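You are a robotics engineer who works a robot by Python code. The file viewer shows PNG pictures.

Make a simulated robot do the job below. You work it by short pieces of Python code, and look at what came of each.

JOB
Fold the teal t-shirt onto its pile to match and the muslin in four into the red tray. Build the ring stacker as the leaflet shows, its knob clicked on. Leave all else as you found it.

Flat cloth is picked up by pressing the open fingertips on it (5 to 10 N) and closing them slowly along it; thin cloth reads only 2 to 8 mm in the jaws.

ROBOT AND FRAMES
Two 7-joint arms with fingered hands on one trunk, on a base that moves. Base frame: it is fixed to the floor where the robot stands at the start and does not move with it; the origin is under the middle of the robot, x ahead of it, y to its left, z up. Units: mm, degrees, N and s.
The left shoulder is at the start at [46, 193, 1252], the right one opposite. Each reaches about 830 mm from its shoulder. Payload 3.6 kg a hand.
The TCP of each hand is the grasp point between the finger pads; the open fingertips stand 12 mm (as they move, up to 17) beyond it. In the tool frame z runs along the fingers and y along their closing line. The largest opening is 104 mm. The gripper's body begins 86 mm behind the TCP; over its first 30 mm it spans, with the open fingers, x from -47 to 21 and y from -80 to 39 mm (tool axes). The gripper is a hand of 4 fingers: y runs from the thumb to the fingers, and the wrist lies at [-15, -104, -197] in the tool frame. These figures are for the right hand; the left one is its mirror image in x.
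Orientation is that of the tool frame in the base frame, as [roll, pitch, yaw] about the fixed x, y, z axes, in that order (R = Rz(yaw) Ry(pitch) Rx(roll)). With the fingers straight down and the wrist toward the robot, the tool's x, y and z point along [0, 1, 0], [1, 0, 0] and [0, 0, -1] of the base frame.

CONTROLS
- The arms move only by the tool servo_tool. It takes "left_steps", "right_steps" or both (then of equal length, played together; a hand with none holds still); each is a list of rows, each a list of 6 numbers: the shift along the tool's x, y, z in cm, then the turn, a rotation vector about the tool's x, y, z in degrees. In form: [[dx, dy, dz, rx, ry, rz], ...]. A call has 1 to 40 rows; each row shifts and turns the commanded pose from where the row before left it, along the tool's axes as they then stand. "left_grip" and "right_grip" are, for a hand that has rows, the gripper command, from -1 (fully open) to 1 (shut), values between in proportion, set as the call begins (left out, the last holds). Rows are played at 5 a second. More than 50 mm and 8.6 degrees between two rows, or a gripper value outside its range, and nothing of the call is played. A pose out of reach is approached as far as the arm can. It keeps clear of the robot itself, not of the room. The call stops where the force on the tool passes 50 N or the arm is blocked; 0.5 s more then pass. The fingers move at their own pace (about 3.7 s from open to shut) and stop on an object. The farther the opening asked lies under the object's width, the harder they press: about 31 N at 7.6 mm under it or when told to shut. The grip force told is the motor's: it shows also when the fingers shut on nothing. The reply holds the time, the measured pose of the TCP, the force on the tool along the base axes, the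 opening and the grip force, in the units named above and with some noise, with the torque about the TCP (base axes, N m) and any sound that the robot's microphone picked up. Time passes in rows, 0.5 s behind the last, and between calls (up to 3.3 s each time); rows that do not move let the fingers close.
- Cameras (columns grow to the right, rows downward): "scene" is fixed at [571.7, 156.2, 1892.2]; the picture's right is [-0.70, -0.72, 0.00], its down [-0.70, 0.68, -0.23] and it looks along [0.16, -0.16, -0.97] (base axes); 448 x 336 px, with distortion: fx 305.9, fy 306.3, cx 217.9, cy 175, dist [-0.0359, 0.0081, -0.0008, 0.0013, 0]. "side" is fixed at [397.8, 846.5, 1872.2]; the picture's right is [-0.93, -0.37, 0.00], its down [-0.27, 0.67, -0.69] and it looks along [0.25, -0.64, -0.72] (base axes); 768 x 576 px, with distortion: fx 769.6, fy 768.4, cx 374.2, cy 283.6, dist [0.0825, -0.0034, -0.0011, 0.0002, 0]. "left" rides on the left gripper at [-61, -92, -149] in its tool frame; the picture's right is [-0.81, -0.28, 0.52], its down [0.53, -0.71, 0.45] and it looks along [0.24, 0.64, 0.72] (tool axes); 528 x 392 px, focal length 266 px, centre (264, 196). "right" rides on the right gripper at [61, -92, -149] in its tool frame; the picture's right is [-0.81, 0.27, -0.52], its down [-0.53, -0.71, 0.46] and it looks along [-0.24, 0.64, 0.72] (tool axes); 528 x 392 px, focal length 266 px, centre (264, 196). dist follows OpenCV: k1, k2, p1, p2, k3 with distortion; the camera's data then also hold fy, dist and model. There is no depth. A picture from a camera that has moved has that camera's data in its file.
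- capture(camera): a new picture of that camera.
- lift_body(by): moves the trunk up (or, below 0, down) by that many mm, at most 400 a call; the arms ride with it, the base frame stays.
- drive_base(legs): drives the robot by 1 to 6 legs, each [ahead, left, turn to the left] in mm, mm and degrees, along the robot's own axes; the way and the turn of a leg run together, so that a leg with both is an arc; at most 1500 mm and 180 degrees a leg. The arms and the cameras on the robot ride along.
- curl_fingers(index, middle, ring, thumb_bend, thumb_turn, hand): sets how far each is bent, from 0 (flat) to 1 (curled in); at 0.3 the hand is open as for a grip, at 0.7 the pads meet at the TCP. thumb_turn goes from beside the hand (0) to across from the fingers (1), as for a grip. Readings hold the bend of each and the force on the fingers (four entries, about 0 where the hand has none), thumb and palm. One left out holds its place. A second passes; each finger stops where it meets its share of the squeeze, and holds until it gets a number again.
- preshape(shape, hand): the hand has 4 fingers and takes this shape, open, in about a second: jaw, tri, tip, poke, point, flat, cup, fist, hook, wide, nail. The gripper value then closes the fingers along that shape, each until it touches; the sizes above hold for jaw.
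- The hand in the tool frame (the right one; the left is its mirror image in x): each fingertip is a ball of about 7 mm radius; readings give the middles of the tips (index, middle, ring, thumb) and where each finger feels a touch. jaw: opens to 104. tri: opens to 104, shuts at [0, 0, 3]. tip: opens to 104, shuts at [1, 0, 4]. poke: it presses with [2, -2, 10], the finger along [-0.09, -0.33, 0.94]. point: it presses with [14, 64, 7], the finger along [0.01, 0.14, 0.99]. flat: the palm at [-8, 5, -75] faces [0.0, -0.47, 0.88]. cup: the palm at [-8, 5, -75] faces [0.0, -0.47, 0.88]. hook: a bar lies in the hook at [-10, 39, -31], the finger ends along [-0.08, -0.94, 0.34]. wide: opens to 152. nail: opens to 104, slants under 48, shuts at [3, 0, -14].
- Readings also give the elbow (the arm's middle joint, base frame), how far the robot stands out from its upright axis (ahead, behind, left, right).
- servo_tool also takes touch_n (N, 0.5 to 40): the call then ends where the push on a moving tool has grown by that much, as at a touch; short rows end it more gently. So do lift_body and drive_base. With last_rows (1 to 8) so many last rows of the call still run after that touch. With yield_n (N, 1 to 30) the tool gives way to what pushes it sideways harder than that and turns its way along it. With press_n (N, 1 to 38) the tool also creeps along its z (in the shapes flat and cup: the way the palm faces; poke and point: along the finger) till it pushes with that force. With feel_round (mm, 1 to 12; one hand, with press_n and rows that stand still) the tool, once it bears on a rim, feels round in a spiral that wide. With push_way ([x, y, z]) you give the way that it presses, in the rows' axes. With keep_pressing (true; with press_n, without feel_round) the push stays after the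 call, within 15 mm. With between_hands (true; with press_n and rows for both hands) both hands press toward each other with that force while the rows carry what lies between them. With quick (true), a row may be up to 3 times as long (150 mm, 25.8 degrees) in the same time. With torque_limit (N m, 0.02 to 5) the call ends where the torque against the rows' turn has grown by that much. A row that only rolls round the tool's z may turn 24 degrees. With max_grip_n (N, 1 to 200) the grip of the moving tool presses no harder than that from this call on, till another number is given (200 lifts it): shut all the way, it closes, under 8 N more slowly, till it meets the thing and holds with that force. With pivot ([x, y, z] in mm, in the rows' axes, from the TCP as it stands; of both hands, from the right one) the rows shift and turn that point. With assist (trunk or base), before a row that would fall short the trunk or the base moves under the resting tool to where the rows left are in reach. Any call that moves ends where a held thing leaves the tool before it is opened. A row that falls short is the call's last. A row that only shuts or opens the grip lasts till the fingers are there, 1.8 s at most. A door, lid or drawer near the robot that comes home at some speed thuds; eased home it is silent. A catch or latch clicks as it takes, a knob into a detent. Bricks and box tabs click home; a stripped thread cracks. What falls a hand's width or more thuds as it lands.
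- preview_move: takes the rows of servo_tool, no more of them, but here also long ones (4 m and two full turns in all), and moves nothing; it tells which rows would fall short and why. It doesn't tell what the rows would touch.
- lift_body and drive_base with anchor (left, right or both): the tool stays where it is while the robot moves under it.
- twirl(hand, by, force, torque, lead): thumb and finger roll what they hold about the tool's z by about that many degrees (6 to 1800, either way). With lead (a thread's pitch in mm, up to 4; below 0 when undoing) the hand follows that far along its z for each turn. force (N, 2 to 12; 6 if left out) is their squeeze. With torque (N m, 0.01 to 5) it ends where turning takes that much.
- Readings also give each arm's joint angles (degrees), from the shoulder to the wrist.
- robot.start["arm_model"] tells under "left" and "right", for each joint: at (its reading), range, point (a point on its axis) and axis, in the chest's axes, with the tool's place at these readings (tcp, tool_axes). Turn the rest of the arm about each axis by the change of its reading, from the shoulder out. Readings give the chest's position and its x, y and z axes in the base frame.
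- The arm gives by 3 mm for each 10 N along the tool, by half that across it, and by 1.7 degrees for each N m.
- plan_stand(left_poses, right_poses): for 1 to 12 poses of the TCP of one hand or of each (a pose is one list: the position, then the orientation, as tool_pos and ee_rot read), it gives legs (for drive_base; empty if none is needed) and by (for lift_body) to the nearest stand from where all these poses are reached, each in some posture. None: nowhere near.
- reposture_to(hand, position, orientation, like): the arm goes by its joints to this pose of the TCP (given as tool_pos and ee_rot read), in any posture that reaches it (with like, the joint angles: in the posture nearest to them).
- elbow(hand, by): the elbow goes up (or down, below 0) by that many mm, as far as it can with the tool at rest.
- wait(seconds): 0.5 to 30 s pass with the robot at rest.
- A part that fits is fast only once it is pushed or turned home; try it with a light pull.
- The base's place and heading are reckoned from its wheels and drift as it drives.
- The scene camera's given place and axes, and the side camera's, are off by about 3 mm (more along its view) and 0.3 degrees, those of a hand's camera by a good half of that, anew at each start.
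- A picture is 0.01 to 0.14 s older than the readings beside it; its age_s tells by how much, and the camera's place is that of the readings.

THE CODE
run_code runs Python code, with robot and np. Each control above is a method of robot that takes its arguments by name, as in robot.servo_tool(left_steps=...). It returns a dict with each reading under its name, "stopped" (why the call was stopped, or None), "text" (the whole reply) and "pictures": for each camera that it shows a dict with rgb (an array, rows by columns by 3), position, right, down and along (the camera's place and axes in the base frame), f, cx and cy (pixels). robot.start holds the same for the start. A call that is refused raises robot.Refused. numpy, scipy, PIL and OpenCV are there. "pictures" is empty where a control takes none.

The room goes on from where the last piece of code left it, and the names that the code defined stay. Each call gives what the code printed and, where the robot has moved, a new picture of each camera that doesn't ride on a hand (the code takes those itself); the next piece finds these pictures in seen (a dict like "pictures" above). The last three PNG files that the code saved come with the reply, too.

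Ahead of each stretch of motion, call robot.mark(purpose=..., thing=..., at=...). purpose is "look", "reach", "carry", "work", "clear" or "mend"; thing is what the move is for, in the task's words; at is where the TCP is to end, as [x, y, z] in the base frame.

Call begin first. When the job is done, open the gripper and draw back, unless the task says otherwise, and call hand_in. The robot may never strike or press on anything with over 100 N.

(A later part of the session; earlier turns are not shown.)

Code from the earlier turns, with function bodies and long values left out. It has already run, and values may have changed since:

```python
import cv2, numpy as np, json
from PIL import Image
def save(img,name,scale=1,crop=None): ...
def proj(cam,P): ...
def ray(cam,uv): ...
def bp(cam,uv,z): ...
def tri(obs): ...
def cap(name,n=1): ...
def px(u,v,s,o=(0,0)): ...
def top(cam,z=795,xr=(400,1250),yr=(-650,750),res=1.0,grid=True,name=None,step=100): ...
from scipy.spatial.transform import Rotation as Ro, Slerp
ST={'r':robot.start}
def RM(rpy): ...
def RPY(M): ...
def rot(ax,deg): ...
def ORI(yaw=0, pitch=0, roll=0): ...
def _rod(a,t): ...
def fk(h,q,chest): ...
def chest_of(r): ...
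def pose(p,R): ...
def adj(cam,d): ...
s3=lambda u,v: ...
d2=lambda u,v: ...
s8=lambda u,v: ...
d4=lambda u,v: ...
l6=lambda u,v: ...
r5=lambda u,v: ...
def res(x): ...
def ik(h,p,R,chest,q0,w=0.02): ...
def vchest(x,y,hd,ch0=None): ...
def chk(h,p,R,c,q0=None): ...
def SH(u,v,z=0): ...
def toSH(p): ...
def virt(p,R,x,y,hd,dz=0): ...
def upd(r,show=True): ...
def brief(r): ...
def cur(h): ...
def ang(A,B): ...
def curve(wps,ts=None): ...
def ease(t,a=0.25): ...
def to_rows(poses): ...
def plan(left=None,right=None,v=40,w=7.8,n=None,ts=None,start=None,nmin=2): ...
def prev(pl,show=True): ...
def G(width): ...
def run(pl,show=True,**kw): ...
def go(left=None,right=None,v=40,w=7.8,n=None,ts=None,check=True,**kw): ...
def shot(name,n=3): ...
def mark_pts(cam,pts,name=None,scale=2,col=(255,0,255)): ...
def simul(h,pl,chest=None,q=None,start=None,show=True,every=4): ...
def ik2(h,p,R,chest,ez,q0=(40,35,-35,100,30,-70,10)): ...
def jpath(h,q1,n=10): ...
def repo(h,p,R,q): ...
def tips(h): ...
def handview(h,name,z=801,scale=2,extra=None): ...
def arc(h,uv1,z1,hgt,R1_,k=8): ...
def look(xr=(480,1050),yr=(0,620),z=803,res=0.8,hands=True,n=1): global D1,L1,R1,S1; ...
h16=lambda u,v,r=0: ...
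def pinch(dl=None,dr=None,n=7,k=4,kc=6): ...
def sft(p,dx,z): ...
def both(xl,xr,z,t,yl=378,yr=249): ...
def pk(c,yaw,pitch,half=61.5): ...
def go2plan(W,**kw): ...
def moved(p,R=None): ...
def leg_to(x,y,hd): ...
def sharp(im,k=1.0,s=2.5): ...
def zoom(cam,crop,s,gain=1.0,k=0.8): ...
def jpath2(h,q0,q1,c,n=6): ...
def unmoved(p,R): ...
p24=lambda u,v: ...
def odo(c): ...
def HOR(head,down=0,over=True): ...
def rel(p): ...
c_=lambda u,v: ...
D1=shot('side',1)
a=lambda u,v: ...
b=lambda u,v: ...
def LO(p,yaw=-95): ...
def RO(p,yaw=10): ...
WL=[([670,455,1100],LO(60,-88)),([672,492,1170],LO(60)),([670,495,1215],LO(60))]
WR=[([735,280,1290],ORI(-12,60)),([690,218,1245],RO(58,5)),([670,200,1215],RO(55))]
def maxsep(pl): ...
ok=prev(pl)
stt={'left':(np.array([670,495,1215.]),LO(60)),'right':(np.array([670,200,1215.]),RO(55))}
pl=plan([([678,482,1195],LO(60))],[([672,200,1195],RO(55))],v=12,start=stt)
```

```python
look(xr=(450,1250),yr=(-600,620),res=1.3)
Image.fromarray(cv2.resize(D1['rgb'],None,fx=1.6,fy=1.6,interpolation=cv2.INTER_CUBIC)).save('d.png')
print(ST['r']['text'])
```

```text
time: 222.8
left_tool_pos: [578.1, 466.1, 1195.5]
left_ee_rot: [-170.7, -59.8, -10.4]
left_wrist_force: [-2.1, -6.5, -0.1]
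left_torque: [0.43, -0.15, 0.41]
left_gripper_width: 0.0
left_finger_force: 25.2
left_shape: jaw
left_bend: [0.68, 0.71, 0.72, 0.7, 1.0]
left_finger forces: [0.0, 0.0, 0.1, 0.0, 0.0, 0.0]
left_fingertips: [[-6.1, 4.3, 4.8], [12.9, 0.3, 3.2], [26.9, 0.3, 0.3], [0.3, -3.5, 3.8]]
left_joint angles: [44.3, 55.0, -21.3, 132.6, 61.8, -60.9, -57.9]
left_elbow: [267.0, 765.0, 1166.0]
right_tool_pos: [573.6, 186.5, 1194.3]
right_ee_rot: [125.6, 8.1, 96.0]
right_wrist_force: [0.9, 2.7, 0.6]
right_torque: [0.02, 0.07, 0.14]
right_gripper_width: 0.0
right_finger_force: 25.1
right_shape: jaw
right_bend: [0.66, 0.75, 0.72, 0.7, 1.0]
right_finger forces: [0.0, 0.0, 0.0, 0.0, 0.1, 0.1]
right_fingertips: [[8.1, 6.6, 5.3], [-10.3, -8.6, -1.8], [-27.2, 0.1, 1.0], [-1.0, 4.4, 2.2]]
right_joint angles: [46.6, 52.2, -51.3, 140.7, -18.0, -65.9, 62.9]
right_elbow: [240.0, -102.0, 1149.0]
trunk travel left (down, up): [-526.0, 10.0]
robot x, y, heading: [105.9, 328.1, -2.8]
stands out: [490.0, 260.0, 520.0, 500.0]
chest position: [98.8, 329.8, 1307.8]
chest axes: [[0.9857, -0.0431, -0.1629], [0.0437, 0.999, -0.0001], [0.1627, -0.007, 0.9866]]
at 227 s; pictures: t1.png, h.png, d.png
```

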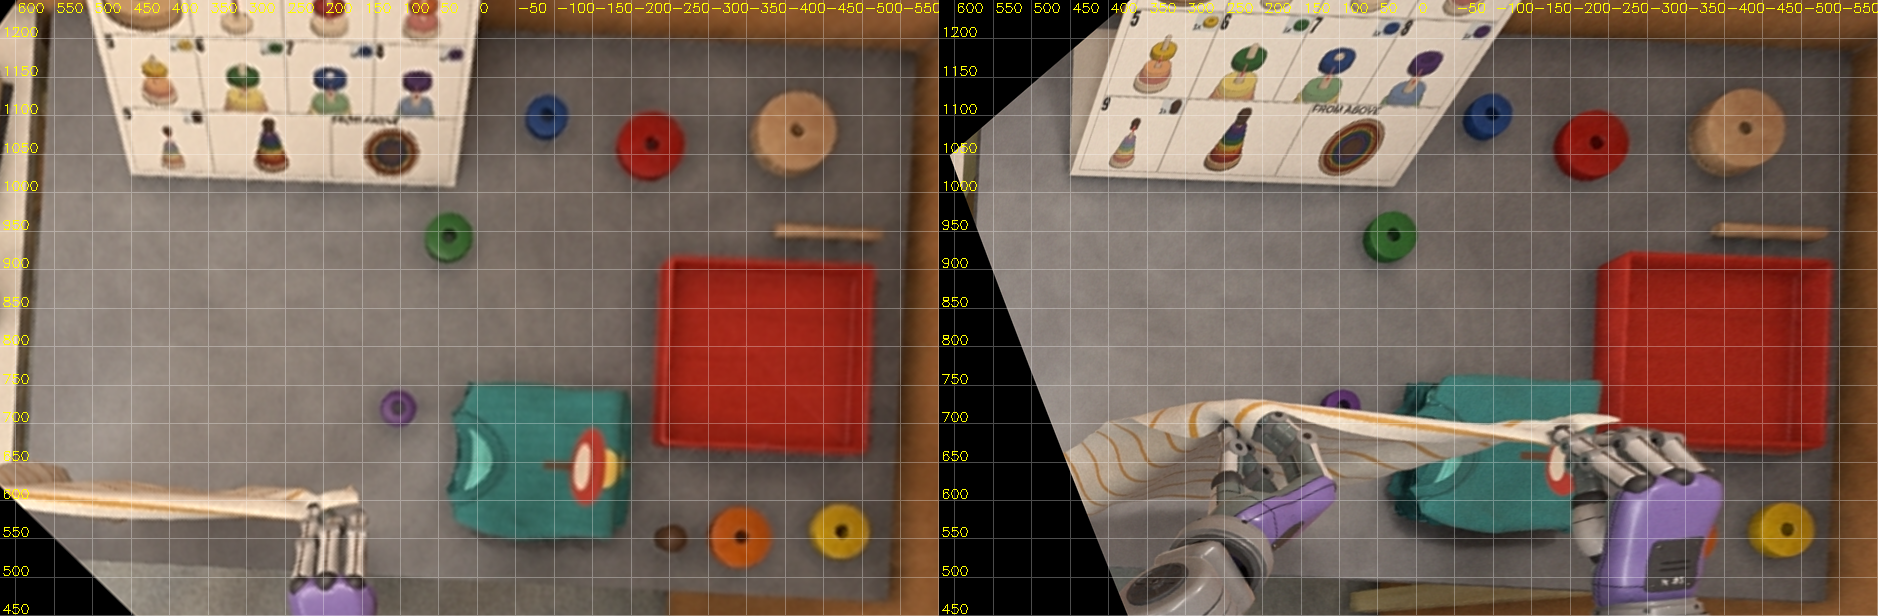

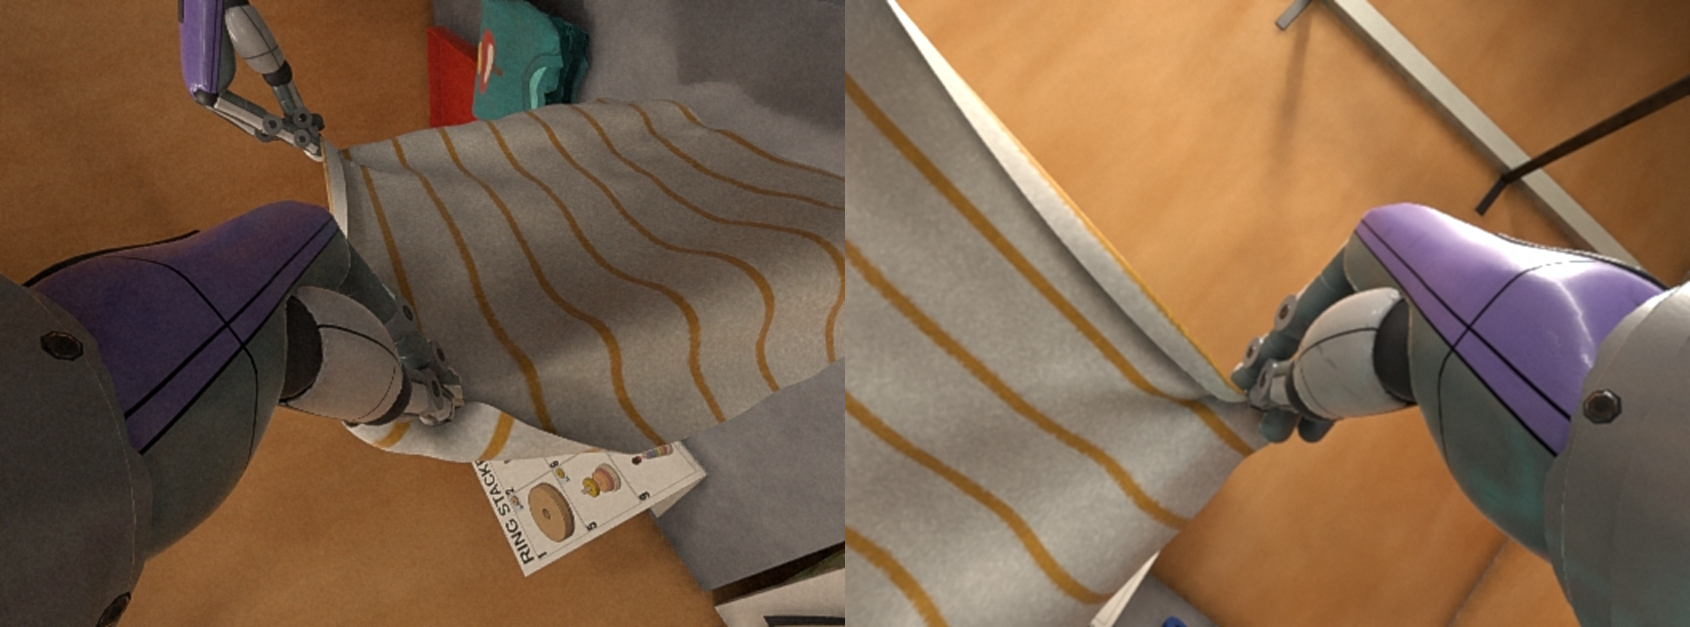

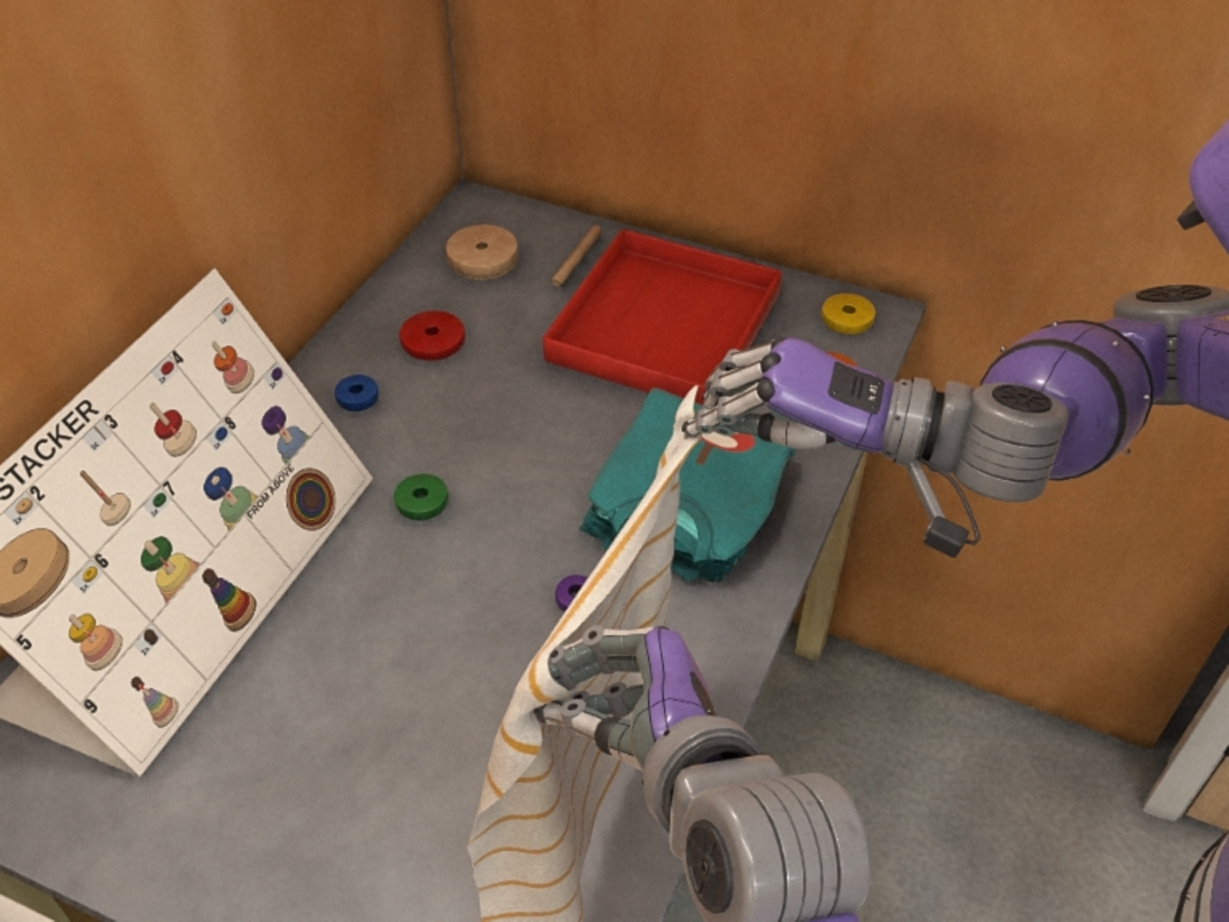

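```python
pl=plan(left=[([582,462,1158],LO(60)),([690,460,1066],LO(56)),([805,458,972],LO(52))],
        right=[([578,189,1158],RO(55)),([686,189,1066],RO(53)),([801,187,972],RO(50))],v=22)
print(prev(pl));simul('left',pl);simul('right',pl)
```

```text
rows 23 every row is in reach
True
l 0 [ 578.  466. 1194.] [ 44.  55. -21. 133.  62. -61. -58.] 0.0 [ 267.  765. 1165.]
l 4 [ 583.  462. 1155.] [ 38.  54. -23. 131.  57. -56. -60.] 0.0 [ 254.  762. 1149.]
l 8 [ 632.  461. 1104.] [ 40.  48. -29. 118.  58. -51. -70.] 0.0 [ 270.  738. 1130.]
l 12 [ 700.  460. 1058.] [ 47.  40. -34.  97.  64. -48. -83.] 0.0 [ 306.  701. 1120.]
l 16 [ 759.  459. 1009.] [  53.   30.  -36.   74.   71.  -45. -100.] 0.0 [ 342.  655. 1120.]
l 20 [800. 458. 976.] [  60.   22.  -35.   52.   78.  -45. -116.] 0.0 [ 374.  610. 1133.]
l 22 [805. 458. 972.] [  61.   20.  -35.   48.   80.  -45. -119.] 0.0 [ 379.  602. 1137.]
r 0 [ 574.  187. 1193.] [ 46.  52. -51. 141. -18. -66.  63.] 0.0 [ 240. -102. 1148.]
r 4 [ 579.  189. 1154.] [ 41.  51. -54. 136. -27. -62.  67.] 0.0 [ 229.  -96. 1132.]
r 8 [ 629.  189. 1104.] [ 41.  46. -55. 122. -32. -53.  72.] 0.0 [ 240.  -76. 1114.]
r 12 [ 696.  189. 1057.] [ 45.  38. -55. 102. -36. -42.  77.] 0.0 [ 267.  -42. 1100.]
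r 16 [ 755.  188. 1009.] [ 48.  28. -54.  80. -45. -30.  84.] 0.0 [ 295.    2. 1090.]
r 20 [796. 187. 976.] [ 51.  19. -51.  61. -61. -21.  98.] 0.0 [ 319.   46. 1089.]
r 22 [801. 187. 972.] [ 51.  18. -50.  58. -65. -20. 101.] 0.0 [ 323.   53. 1090.]
at 227 s; pictures: scene, side
```

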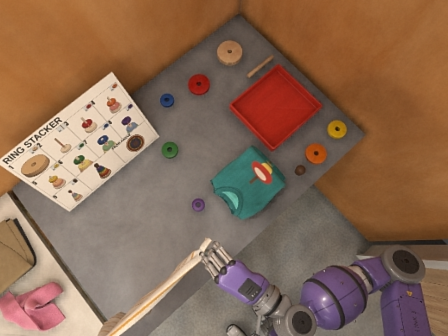

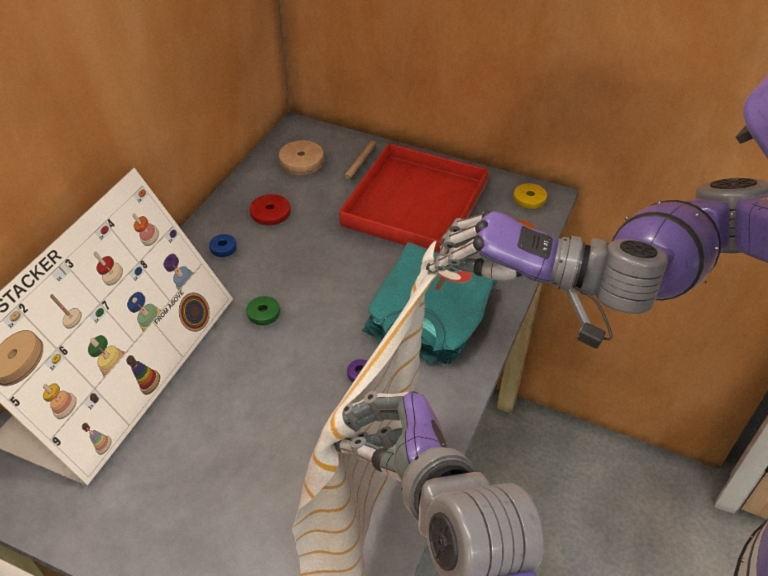

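```python
robot.mark(purpose='work',thing='muslin (lay it down and fold it in half)',at=[818,458,965])
pl=plan(left=[([590,462,1165],LO(60)),([700,460,1075],LO(56)),([820,457,962],LO(52))],
        right=[([586,189,1165],RO(55)),([696,189,1075],RO(53)),([816,186,962],RO(50))],v=22)
assert prev(pl)
run(pl)
look(xr=(480,1000),yr=(60,600),res=0.6)
```

```text
rows 22 every row is in reach
t 231.9 stopped: None
  l [818.9, 456.8, 962.3] [-173.7, -51.6, -8.2] F [-2.0, -4.3, -0.1] w 0.0 gf 25.4 q [65, 16, -34, 35, 84, -45, -130] elb [395.0, 578.0, 1155.0]
  r [815.7, 186.6, 963.4] [130.3, 7.6, 96.5] F [0.6, 0.6, 0.5] w 0.0 gf 25.0 q [53, 13, -47, 48, -82, -17, 116] elb [334.0, 75.0, 1095.0]
  * left joints allow a turn about the tool's z of : [20.0, -100.0]
  * right joints allow a turn about the tool's z of : [80.0, -40.0]
at 232 s; pictures: scene, side, t1.png, h.png
```

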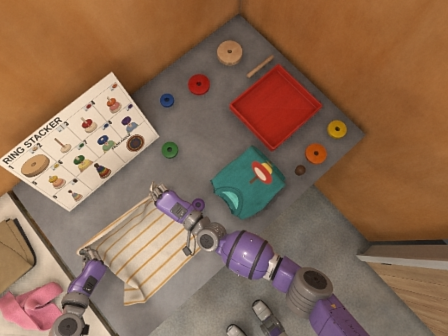

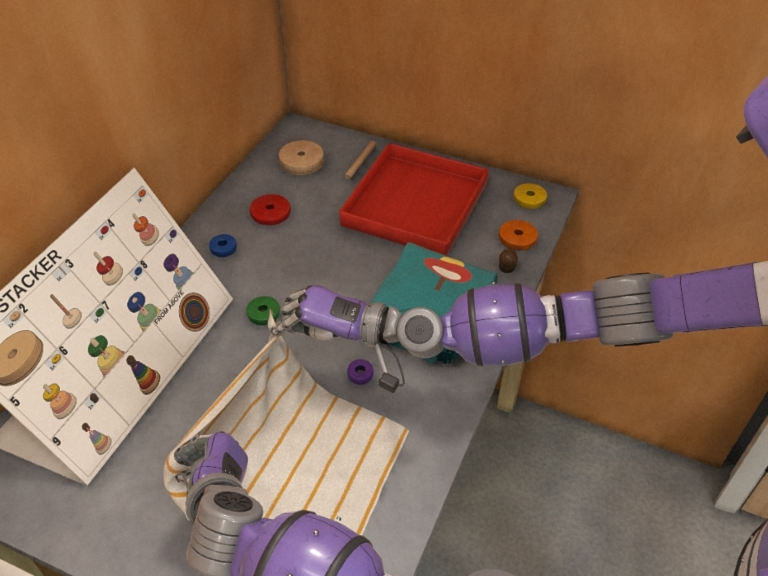

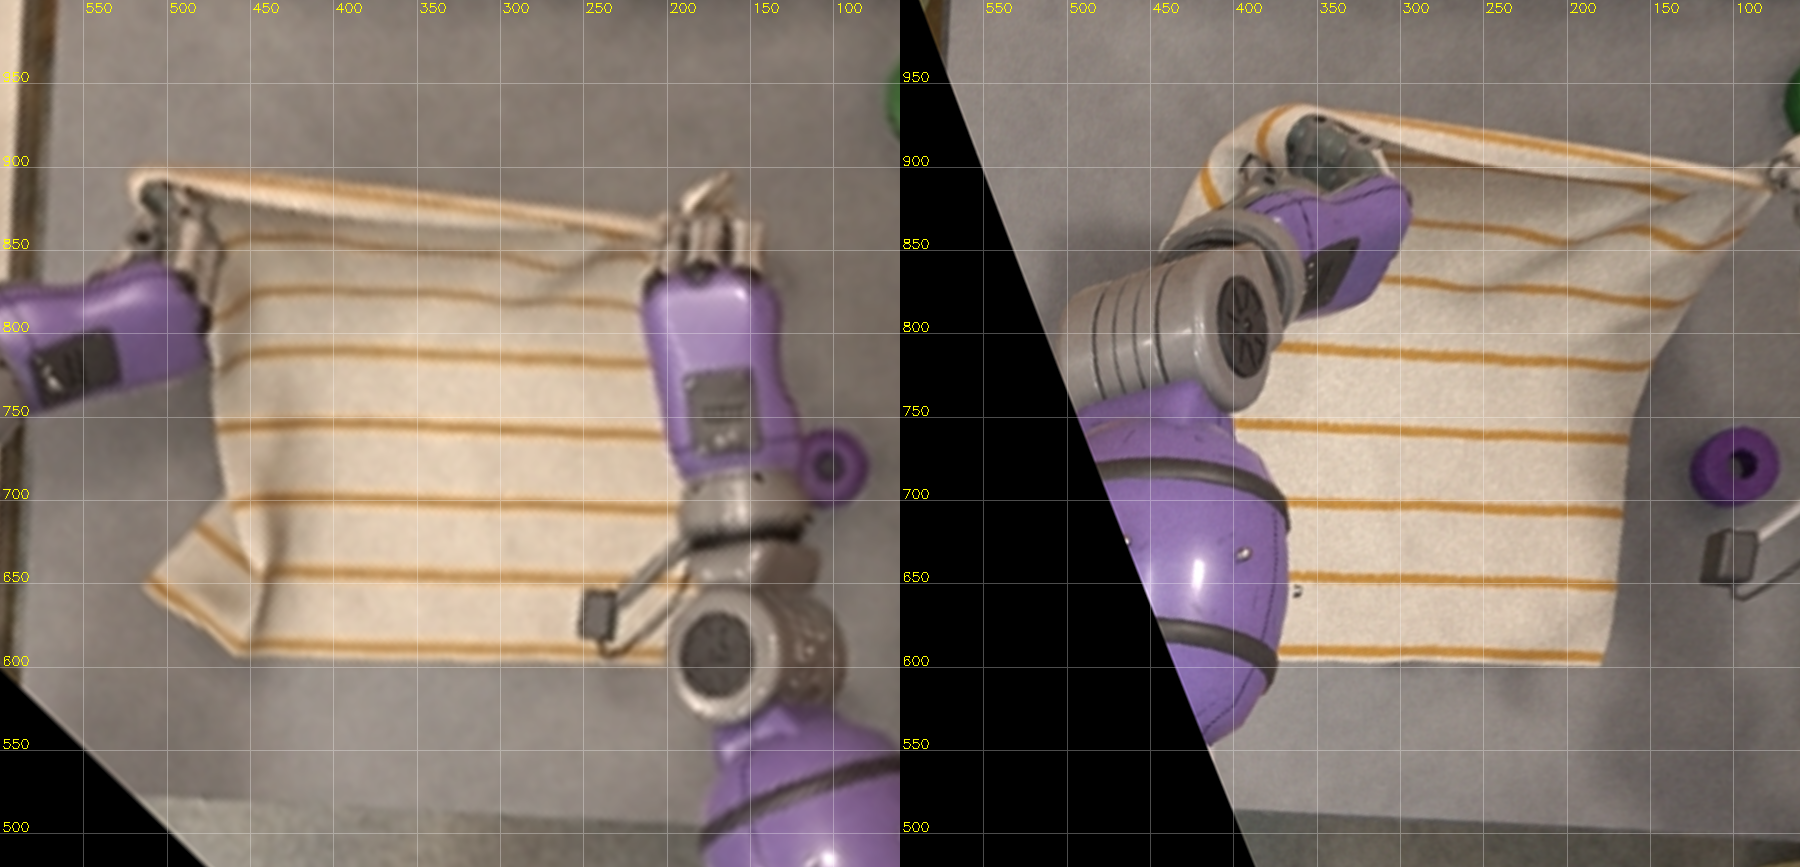

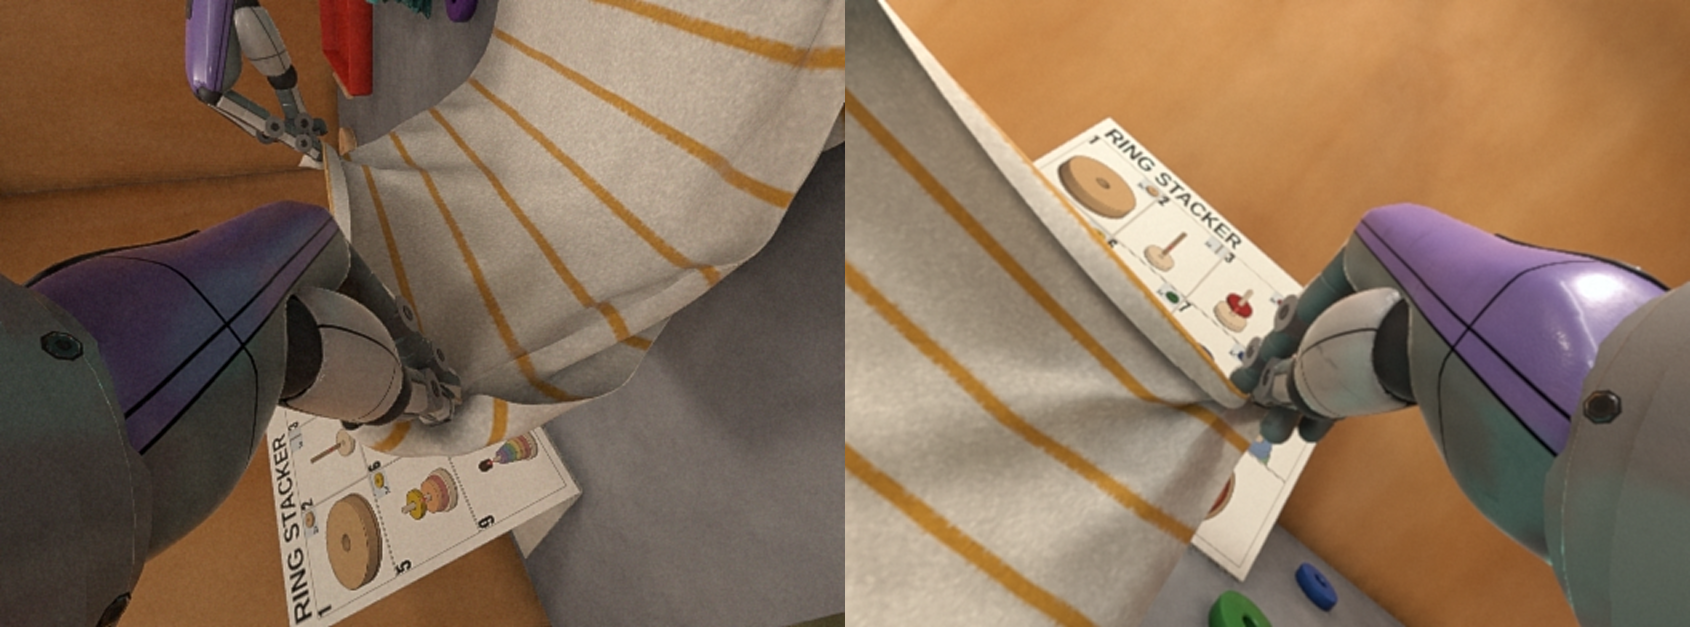

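```python
S1=shot('scene',6);L1=shot('left',4);D1=shot('side',4)
a=top(S1,z=805,xr=(570,930),yr=(380,580),res=0.35,step=50)
Image.fromarray(a).save('t1.png')
b=cv2.resize(L1['rgb'][150:392,200:528],None,fx=4,fy=4,interpolation=cv2.INTER_CUBIC)
b=np.clip(b*1.4,0,255).astype(np.uint8)
Image.fromarray(b).save('h.png')
b=cv2.resize(D1['rgb'][380:576,130:400],None,fx=4,fy=4,interpolation=cv2.INTER_CUBIC)
Image.fromarray(b).save('d.png')
```

```text
at 232 s; pictures: t1.png, h.png, d.png
```

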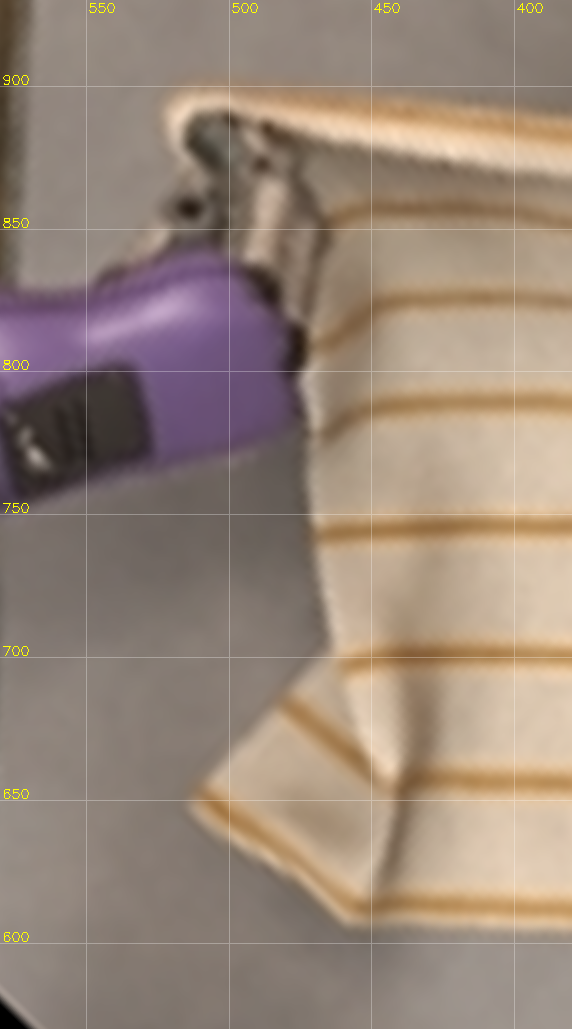

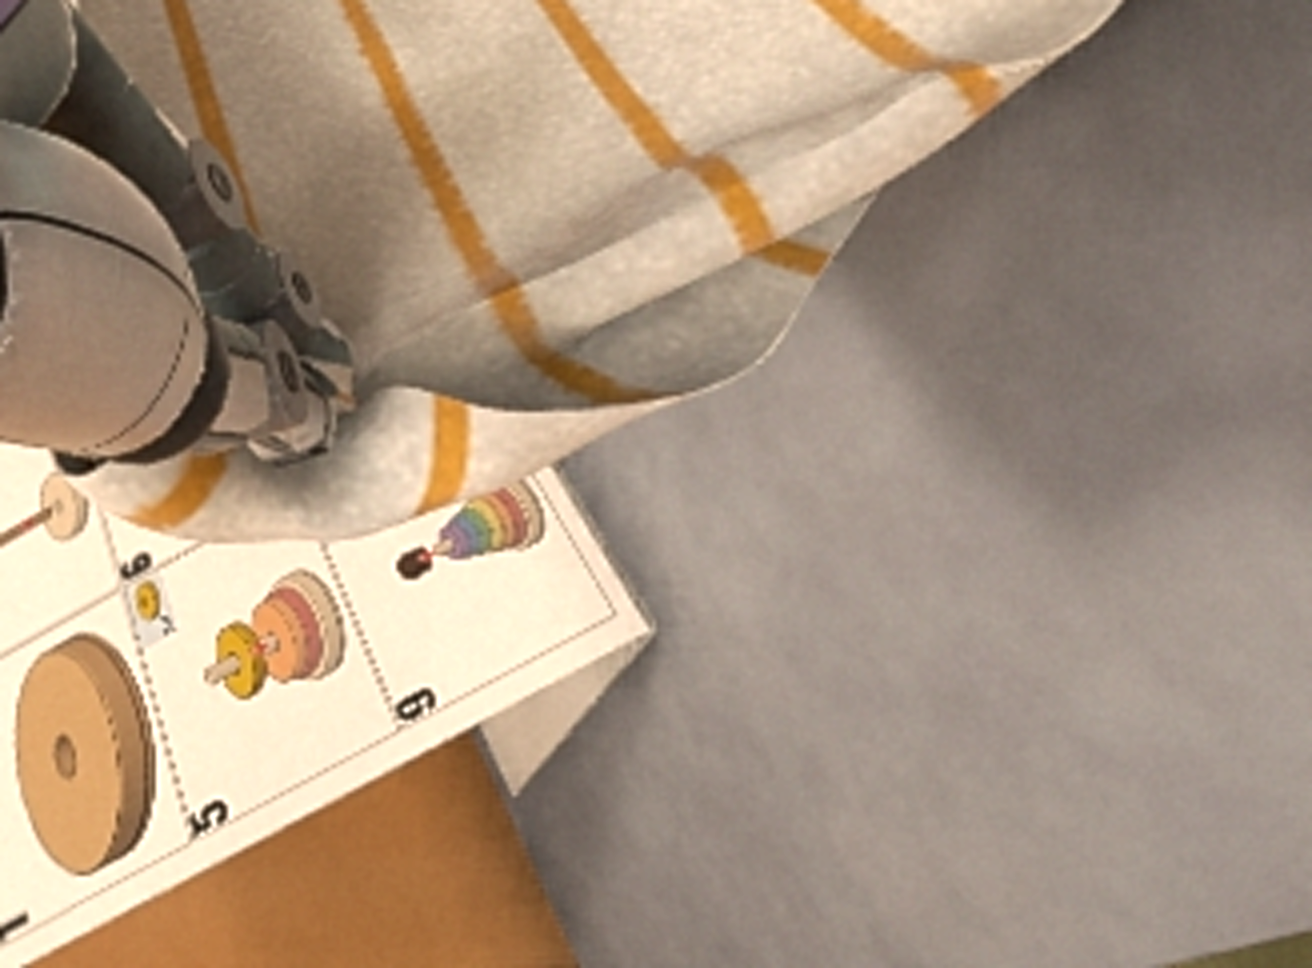

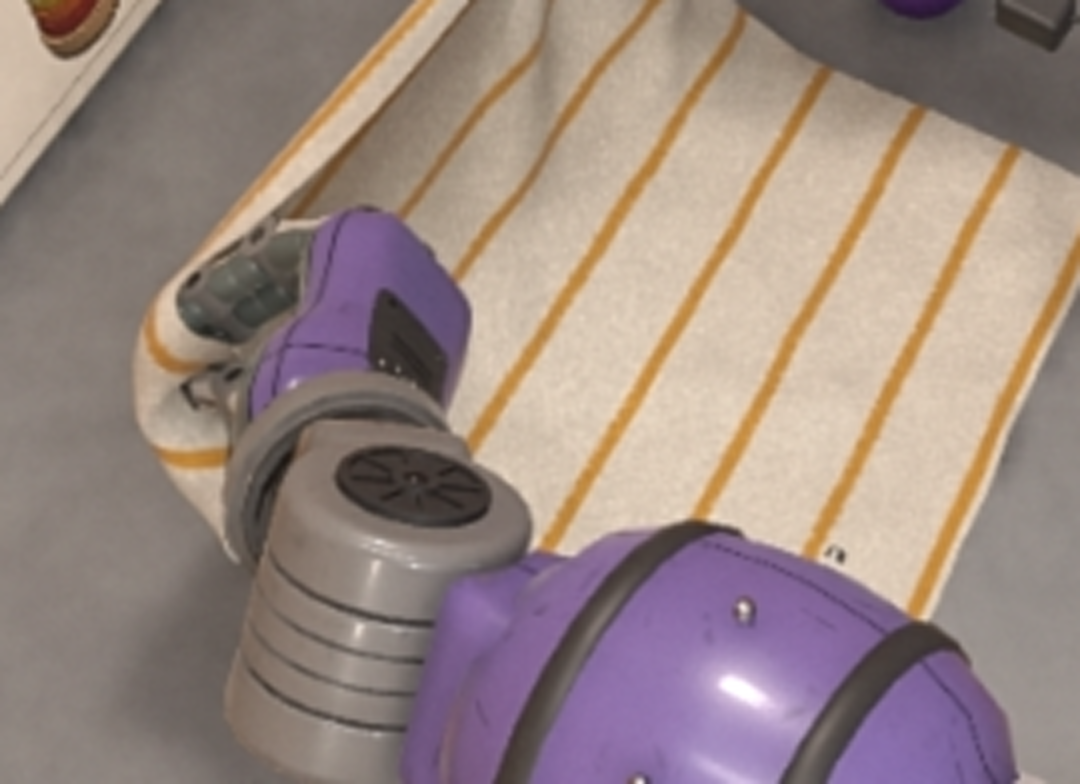

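```python
robot.mark(purpose='mend',thing='muslin (draw the tucked left edge out)',at=[820,415,968])
pl=plan(left=[([820,415,968],LO(52))],right=[([812,145,968],RO(50))],v=12)
assert prev(pl)
run(pl)
look(xr=(480,1000),yr=(60,600),res=0.6,n=2)
```

```text
rows 5 every row is in reach
t 233.6 stopped: None
  l [820.1, 415.1, 967.4] [-173.4, -51.6, -8.1] F [-1.9, -4.3, -0.4] w 0.0 gf 24.9 q [65, 13, -36, 37, 80, -42, -122] elb [397.0, 562.0, 1153.0]
  r [811.8, 144.7, 967.6] [130.3, 7.6, 96.5] F [0.8, 0.8, 0.6] w 0.0 gf 24.7 q [52, 19, -47, 51, -84, -14, 120] elb [326.0, 46.0, 1097.0]
  * left joints allow a turn about the tool's z of : [20.0, -90.0]
  * right joints allow a turn about the tool's z of : [110.0, -40.0]
at 234 s; pictures: scene, side, t1.png, h.png
```

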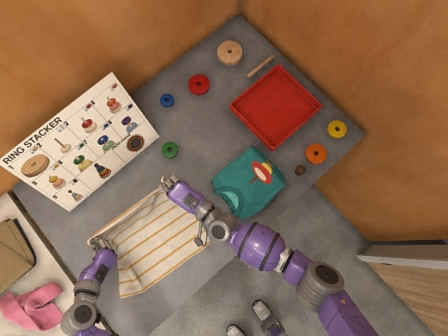

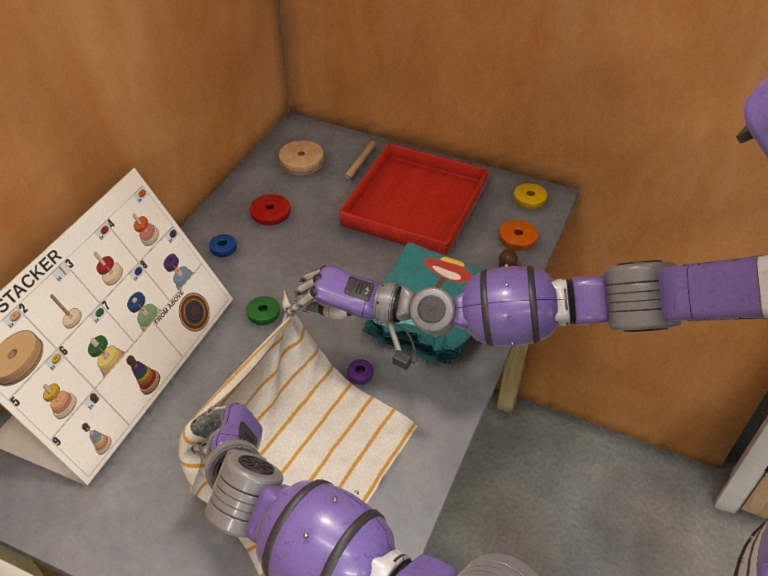

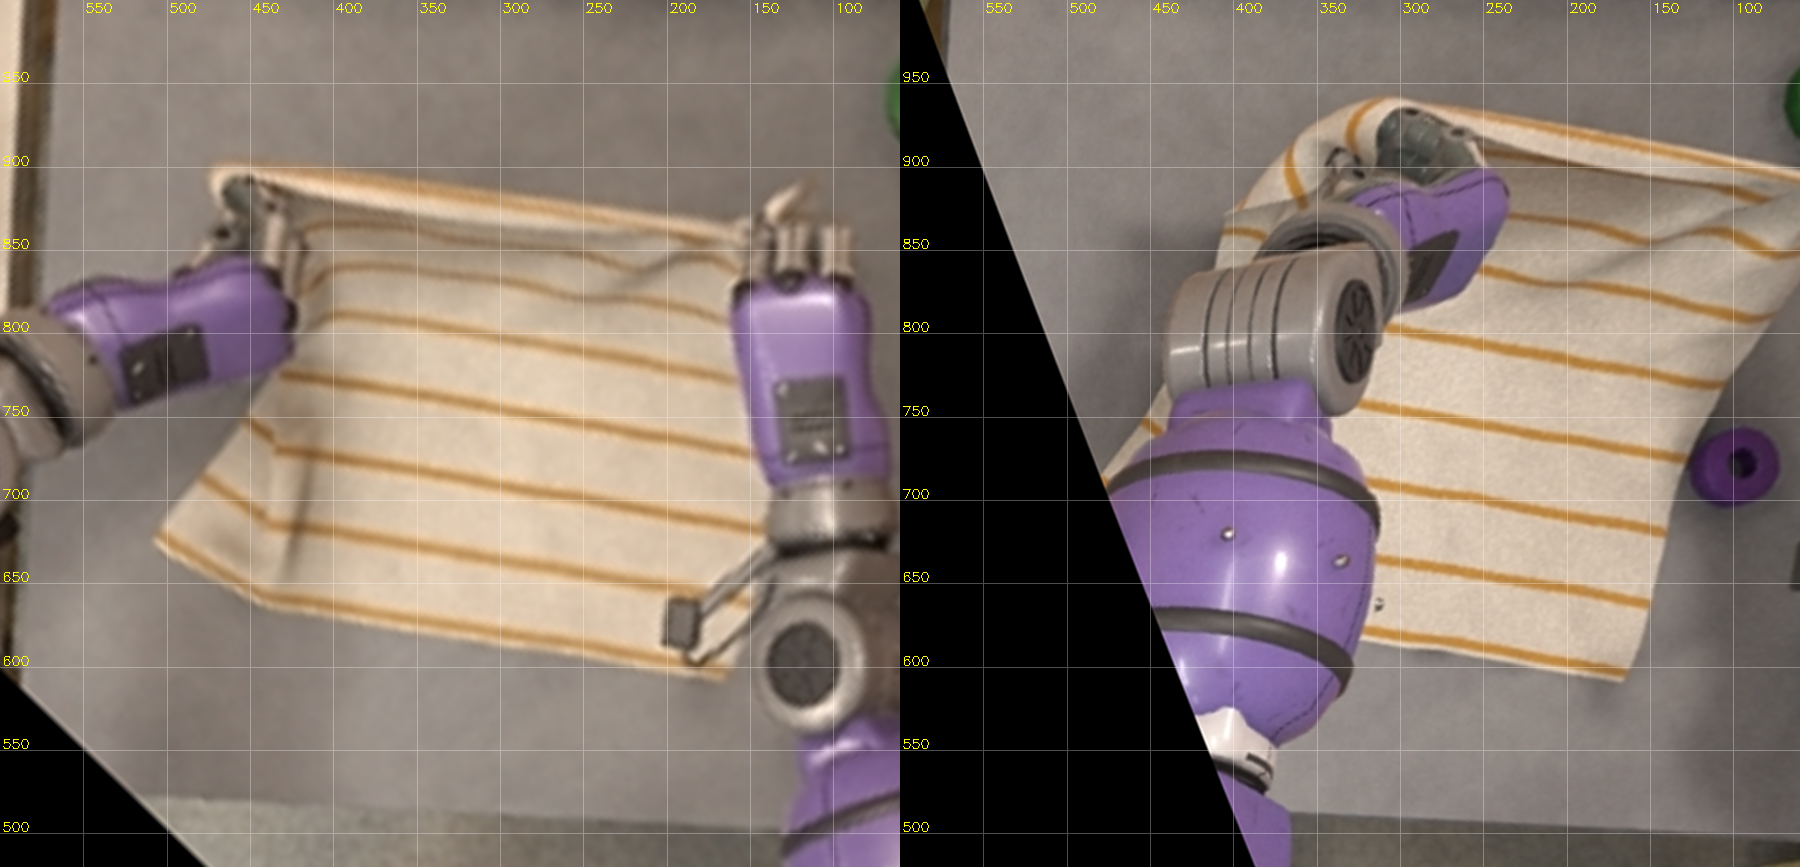

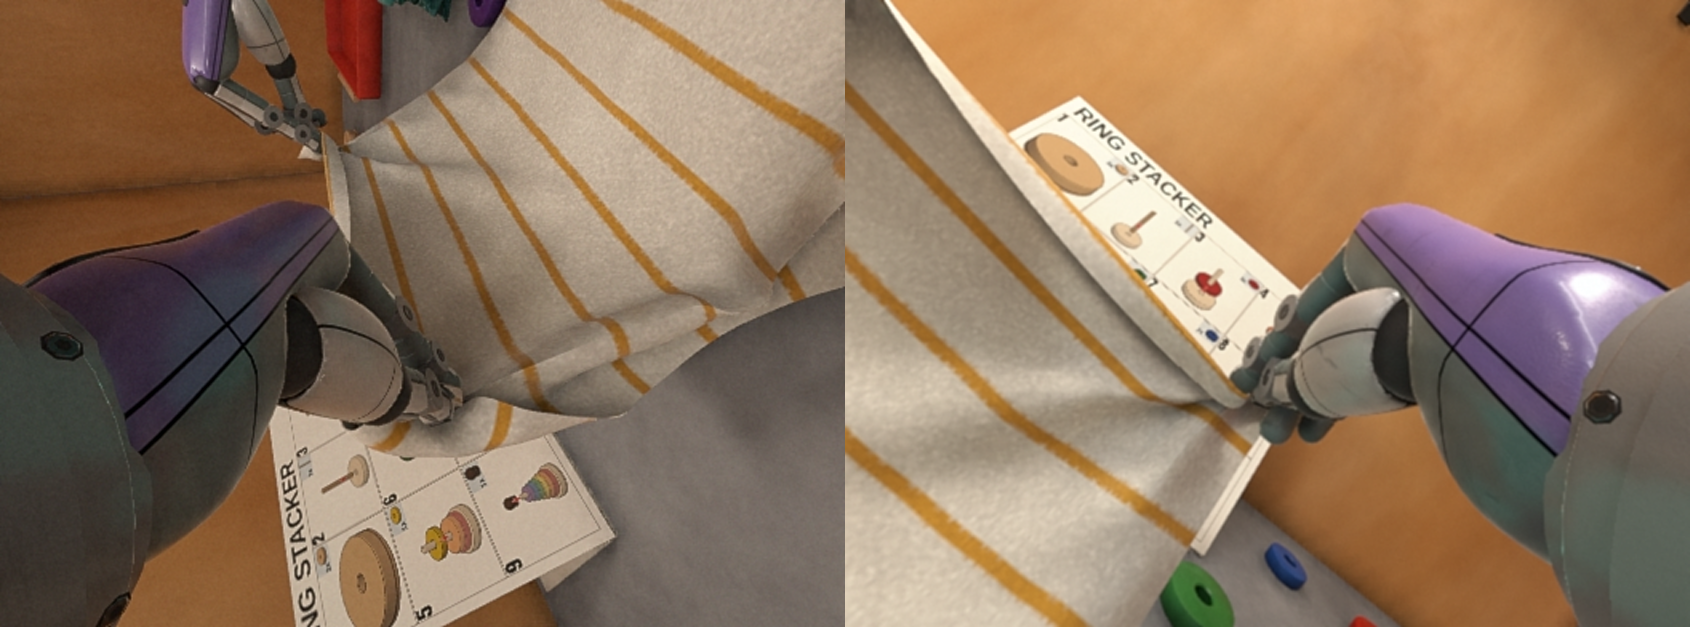

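```python
robot.mark(purpose='work',thing='muslin (fold it in half)',at=[665,452,835])
pl=plan(left=[([760,434,935],LO(50)),([666,452,836],LO(42))],right=[([732,165,935],RO(48)),([624,184,836],RO(42))],v=22)
assert prev(pl)
simul('left',pl);simul('right',pl)
run(pl)
look(xr=(480,1000),yr=(60,600),res=0.6,n=2)
```

```text
rows 15 every row is in reach
l 0 [818. 416. 966.] [  65.   13.  -36.   38.   79.  -41. -121.] 0.0 [ 395.  564. 1150.]
l 4 [770. 431. 942.] [  54.   22.  -38.   58.   75.  -41. -110.] 0.0 [ 356.  611. 1112.]
l 8 [715. 444. 897.] [  45.   27.  -38.   69.   73.  -40. -104.] 0.0 [ 317.  640. 1087.]
l 12 [672. 452. 845.] [  39.   29.  -39.   70.   74.  -39. -105.] 0.0 [ 290.  649. 1070.]
l 14 [666. 452. 836.] [  38.   29.  -39.   70.   75.  -38. -106.] 0.0 [ 287.  648. 1068.]
r 0 [809. 145. 967.] [ 52.  19. -46.  52. -82. -14. 118.] 0.0 [ 323.   45. 1095.]
r 4 [751. 161. 945.] [ 43.  26. -50.  70. -61. -22.  98.] 0.0 [ 281.   14. 1074.]
r 8 [684. 175. 901.] [ 34.  29. -52.  80. -59. -29.  95.] 0.0 [ 237.   -2. 1055.]
r 12 [631. 183. 845.] [ 27.  29. -53.  81. -67. -31. 101.] 0.0 [2.050e+02 1.000e+00 1.039e+03]
r 14 [624. 184. 836.] [ 26.  29. -53.  80. -68. -32. 103.] 0.0 [ 201.    3. 1037.]
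t 237.0 stopped: None
  l [666.1, 450.8, 835.8] [-175.3, -42.3, -7.1] F [-1.8, -4.7, 0.0] w 0.0 gf 24.6 q [38, 28, -38, 70, 74, -38, -106] elb [286.0, 647.0, 1067.0]
  r [624.0, 184.1, 835.9] [138.3, 6.7, 97.3] F [1.2, 1.8, 0.6] w 0.0 gf 25.2 q [24, 28, -50, 80, -70, -30, 102] elb [195.0, 8.0, 1033.0]
  * left joints allow a turn about the tool's z of : [200.0, -80.0]
  * right joints allow a turn about the tool's z of : [170.0, -300.0]
at 237 s; pictures: scene, side, t1.png, h.png
```

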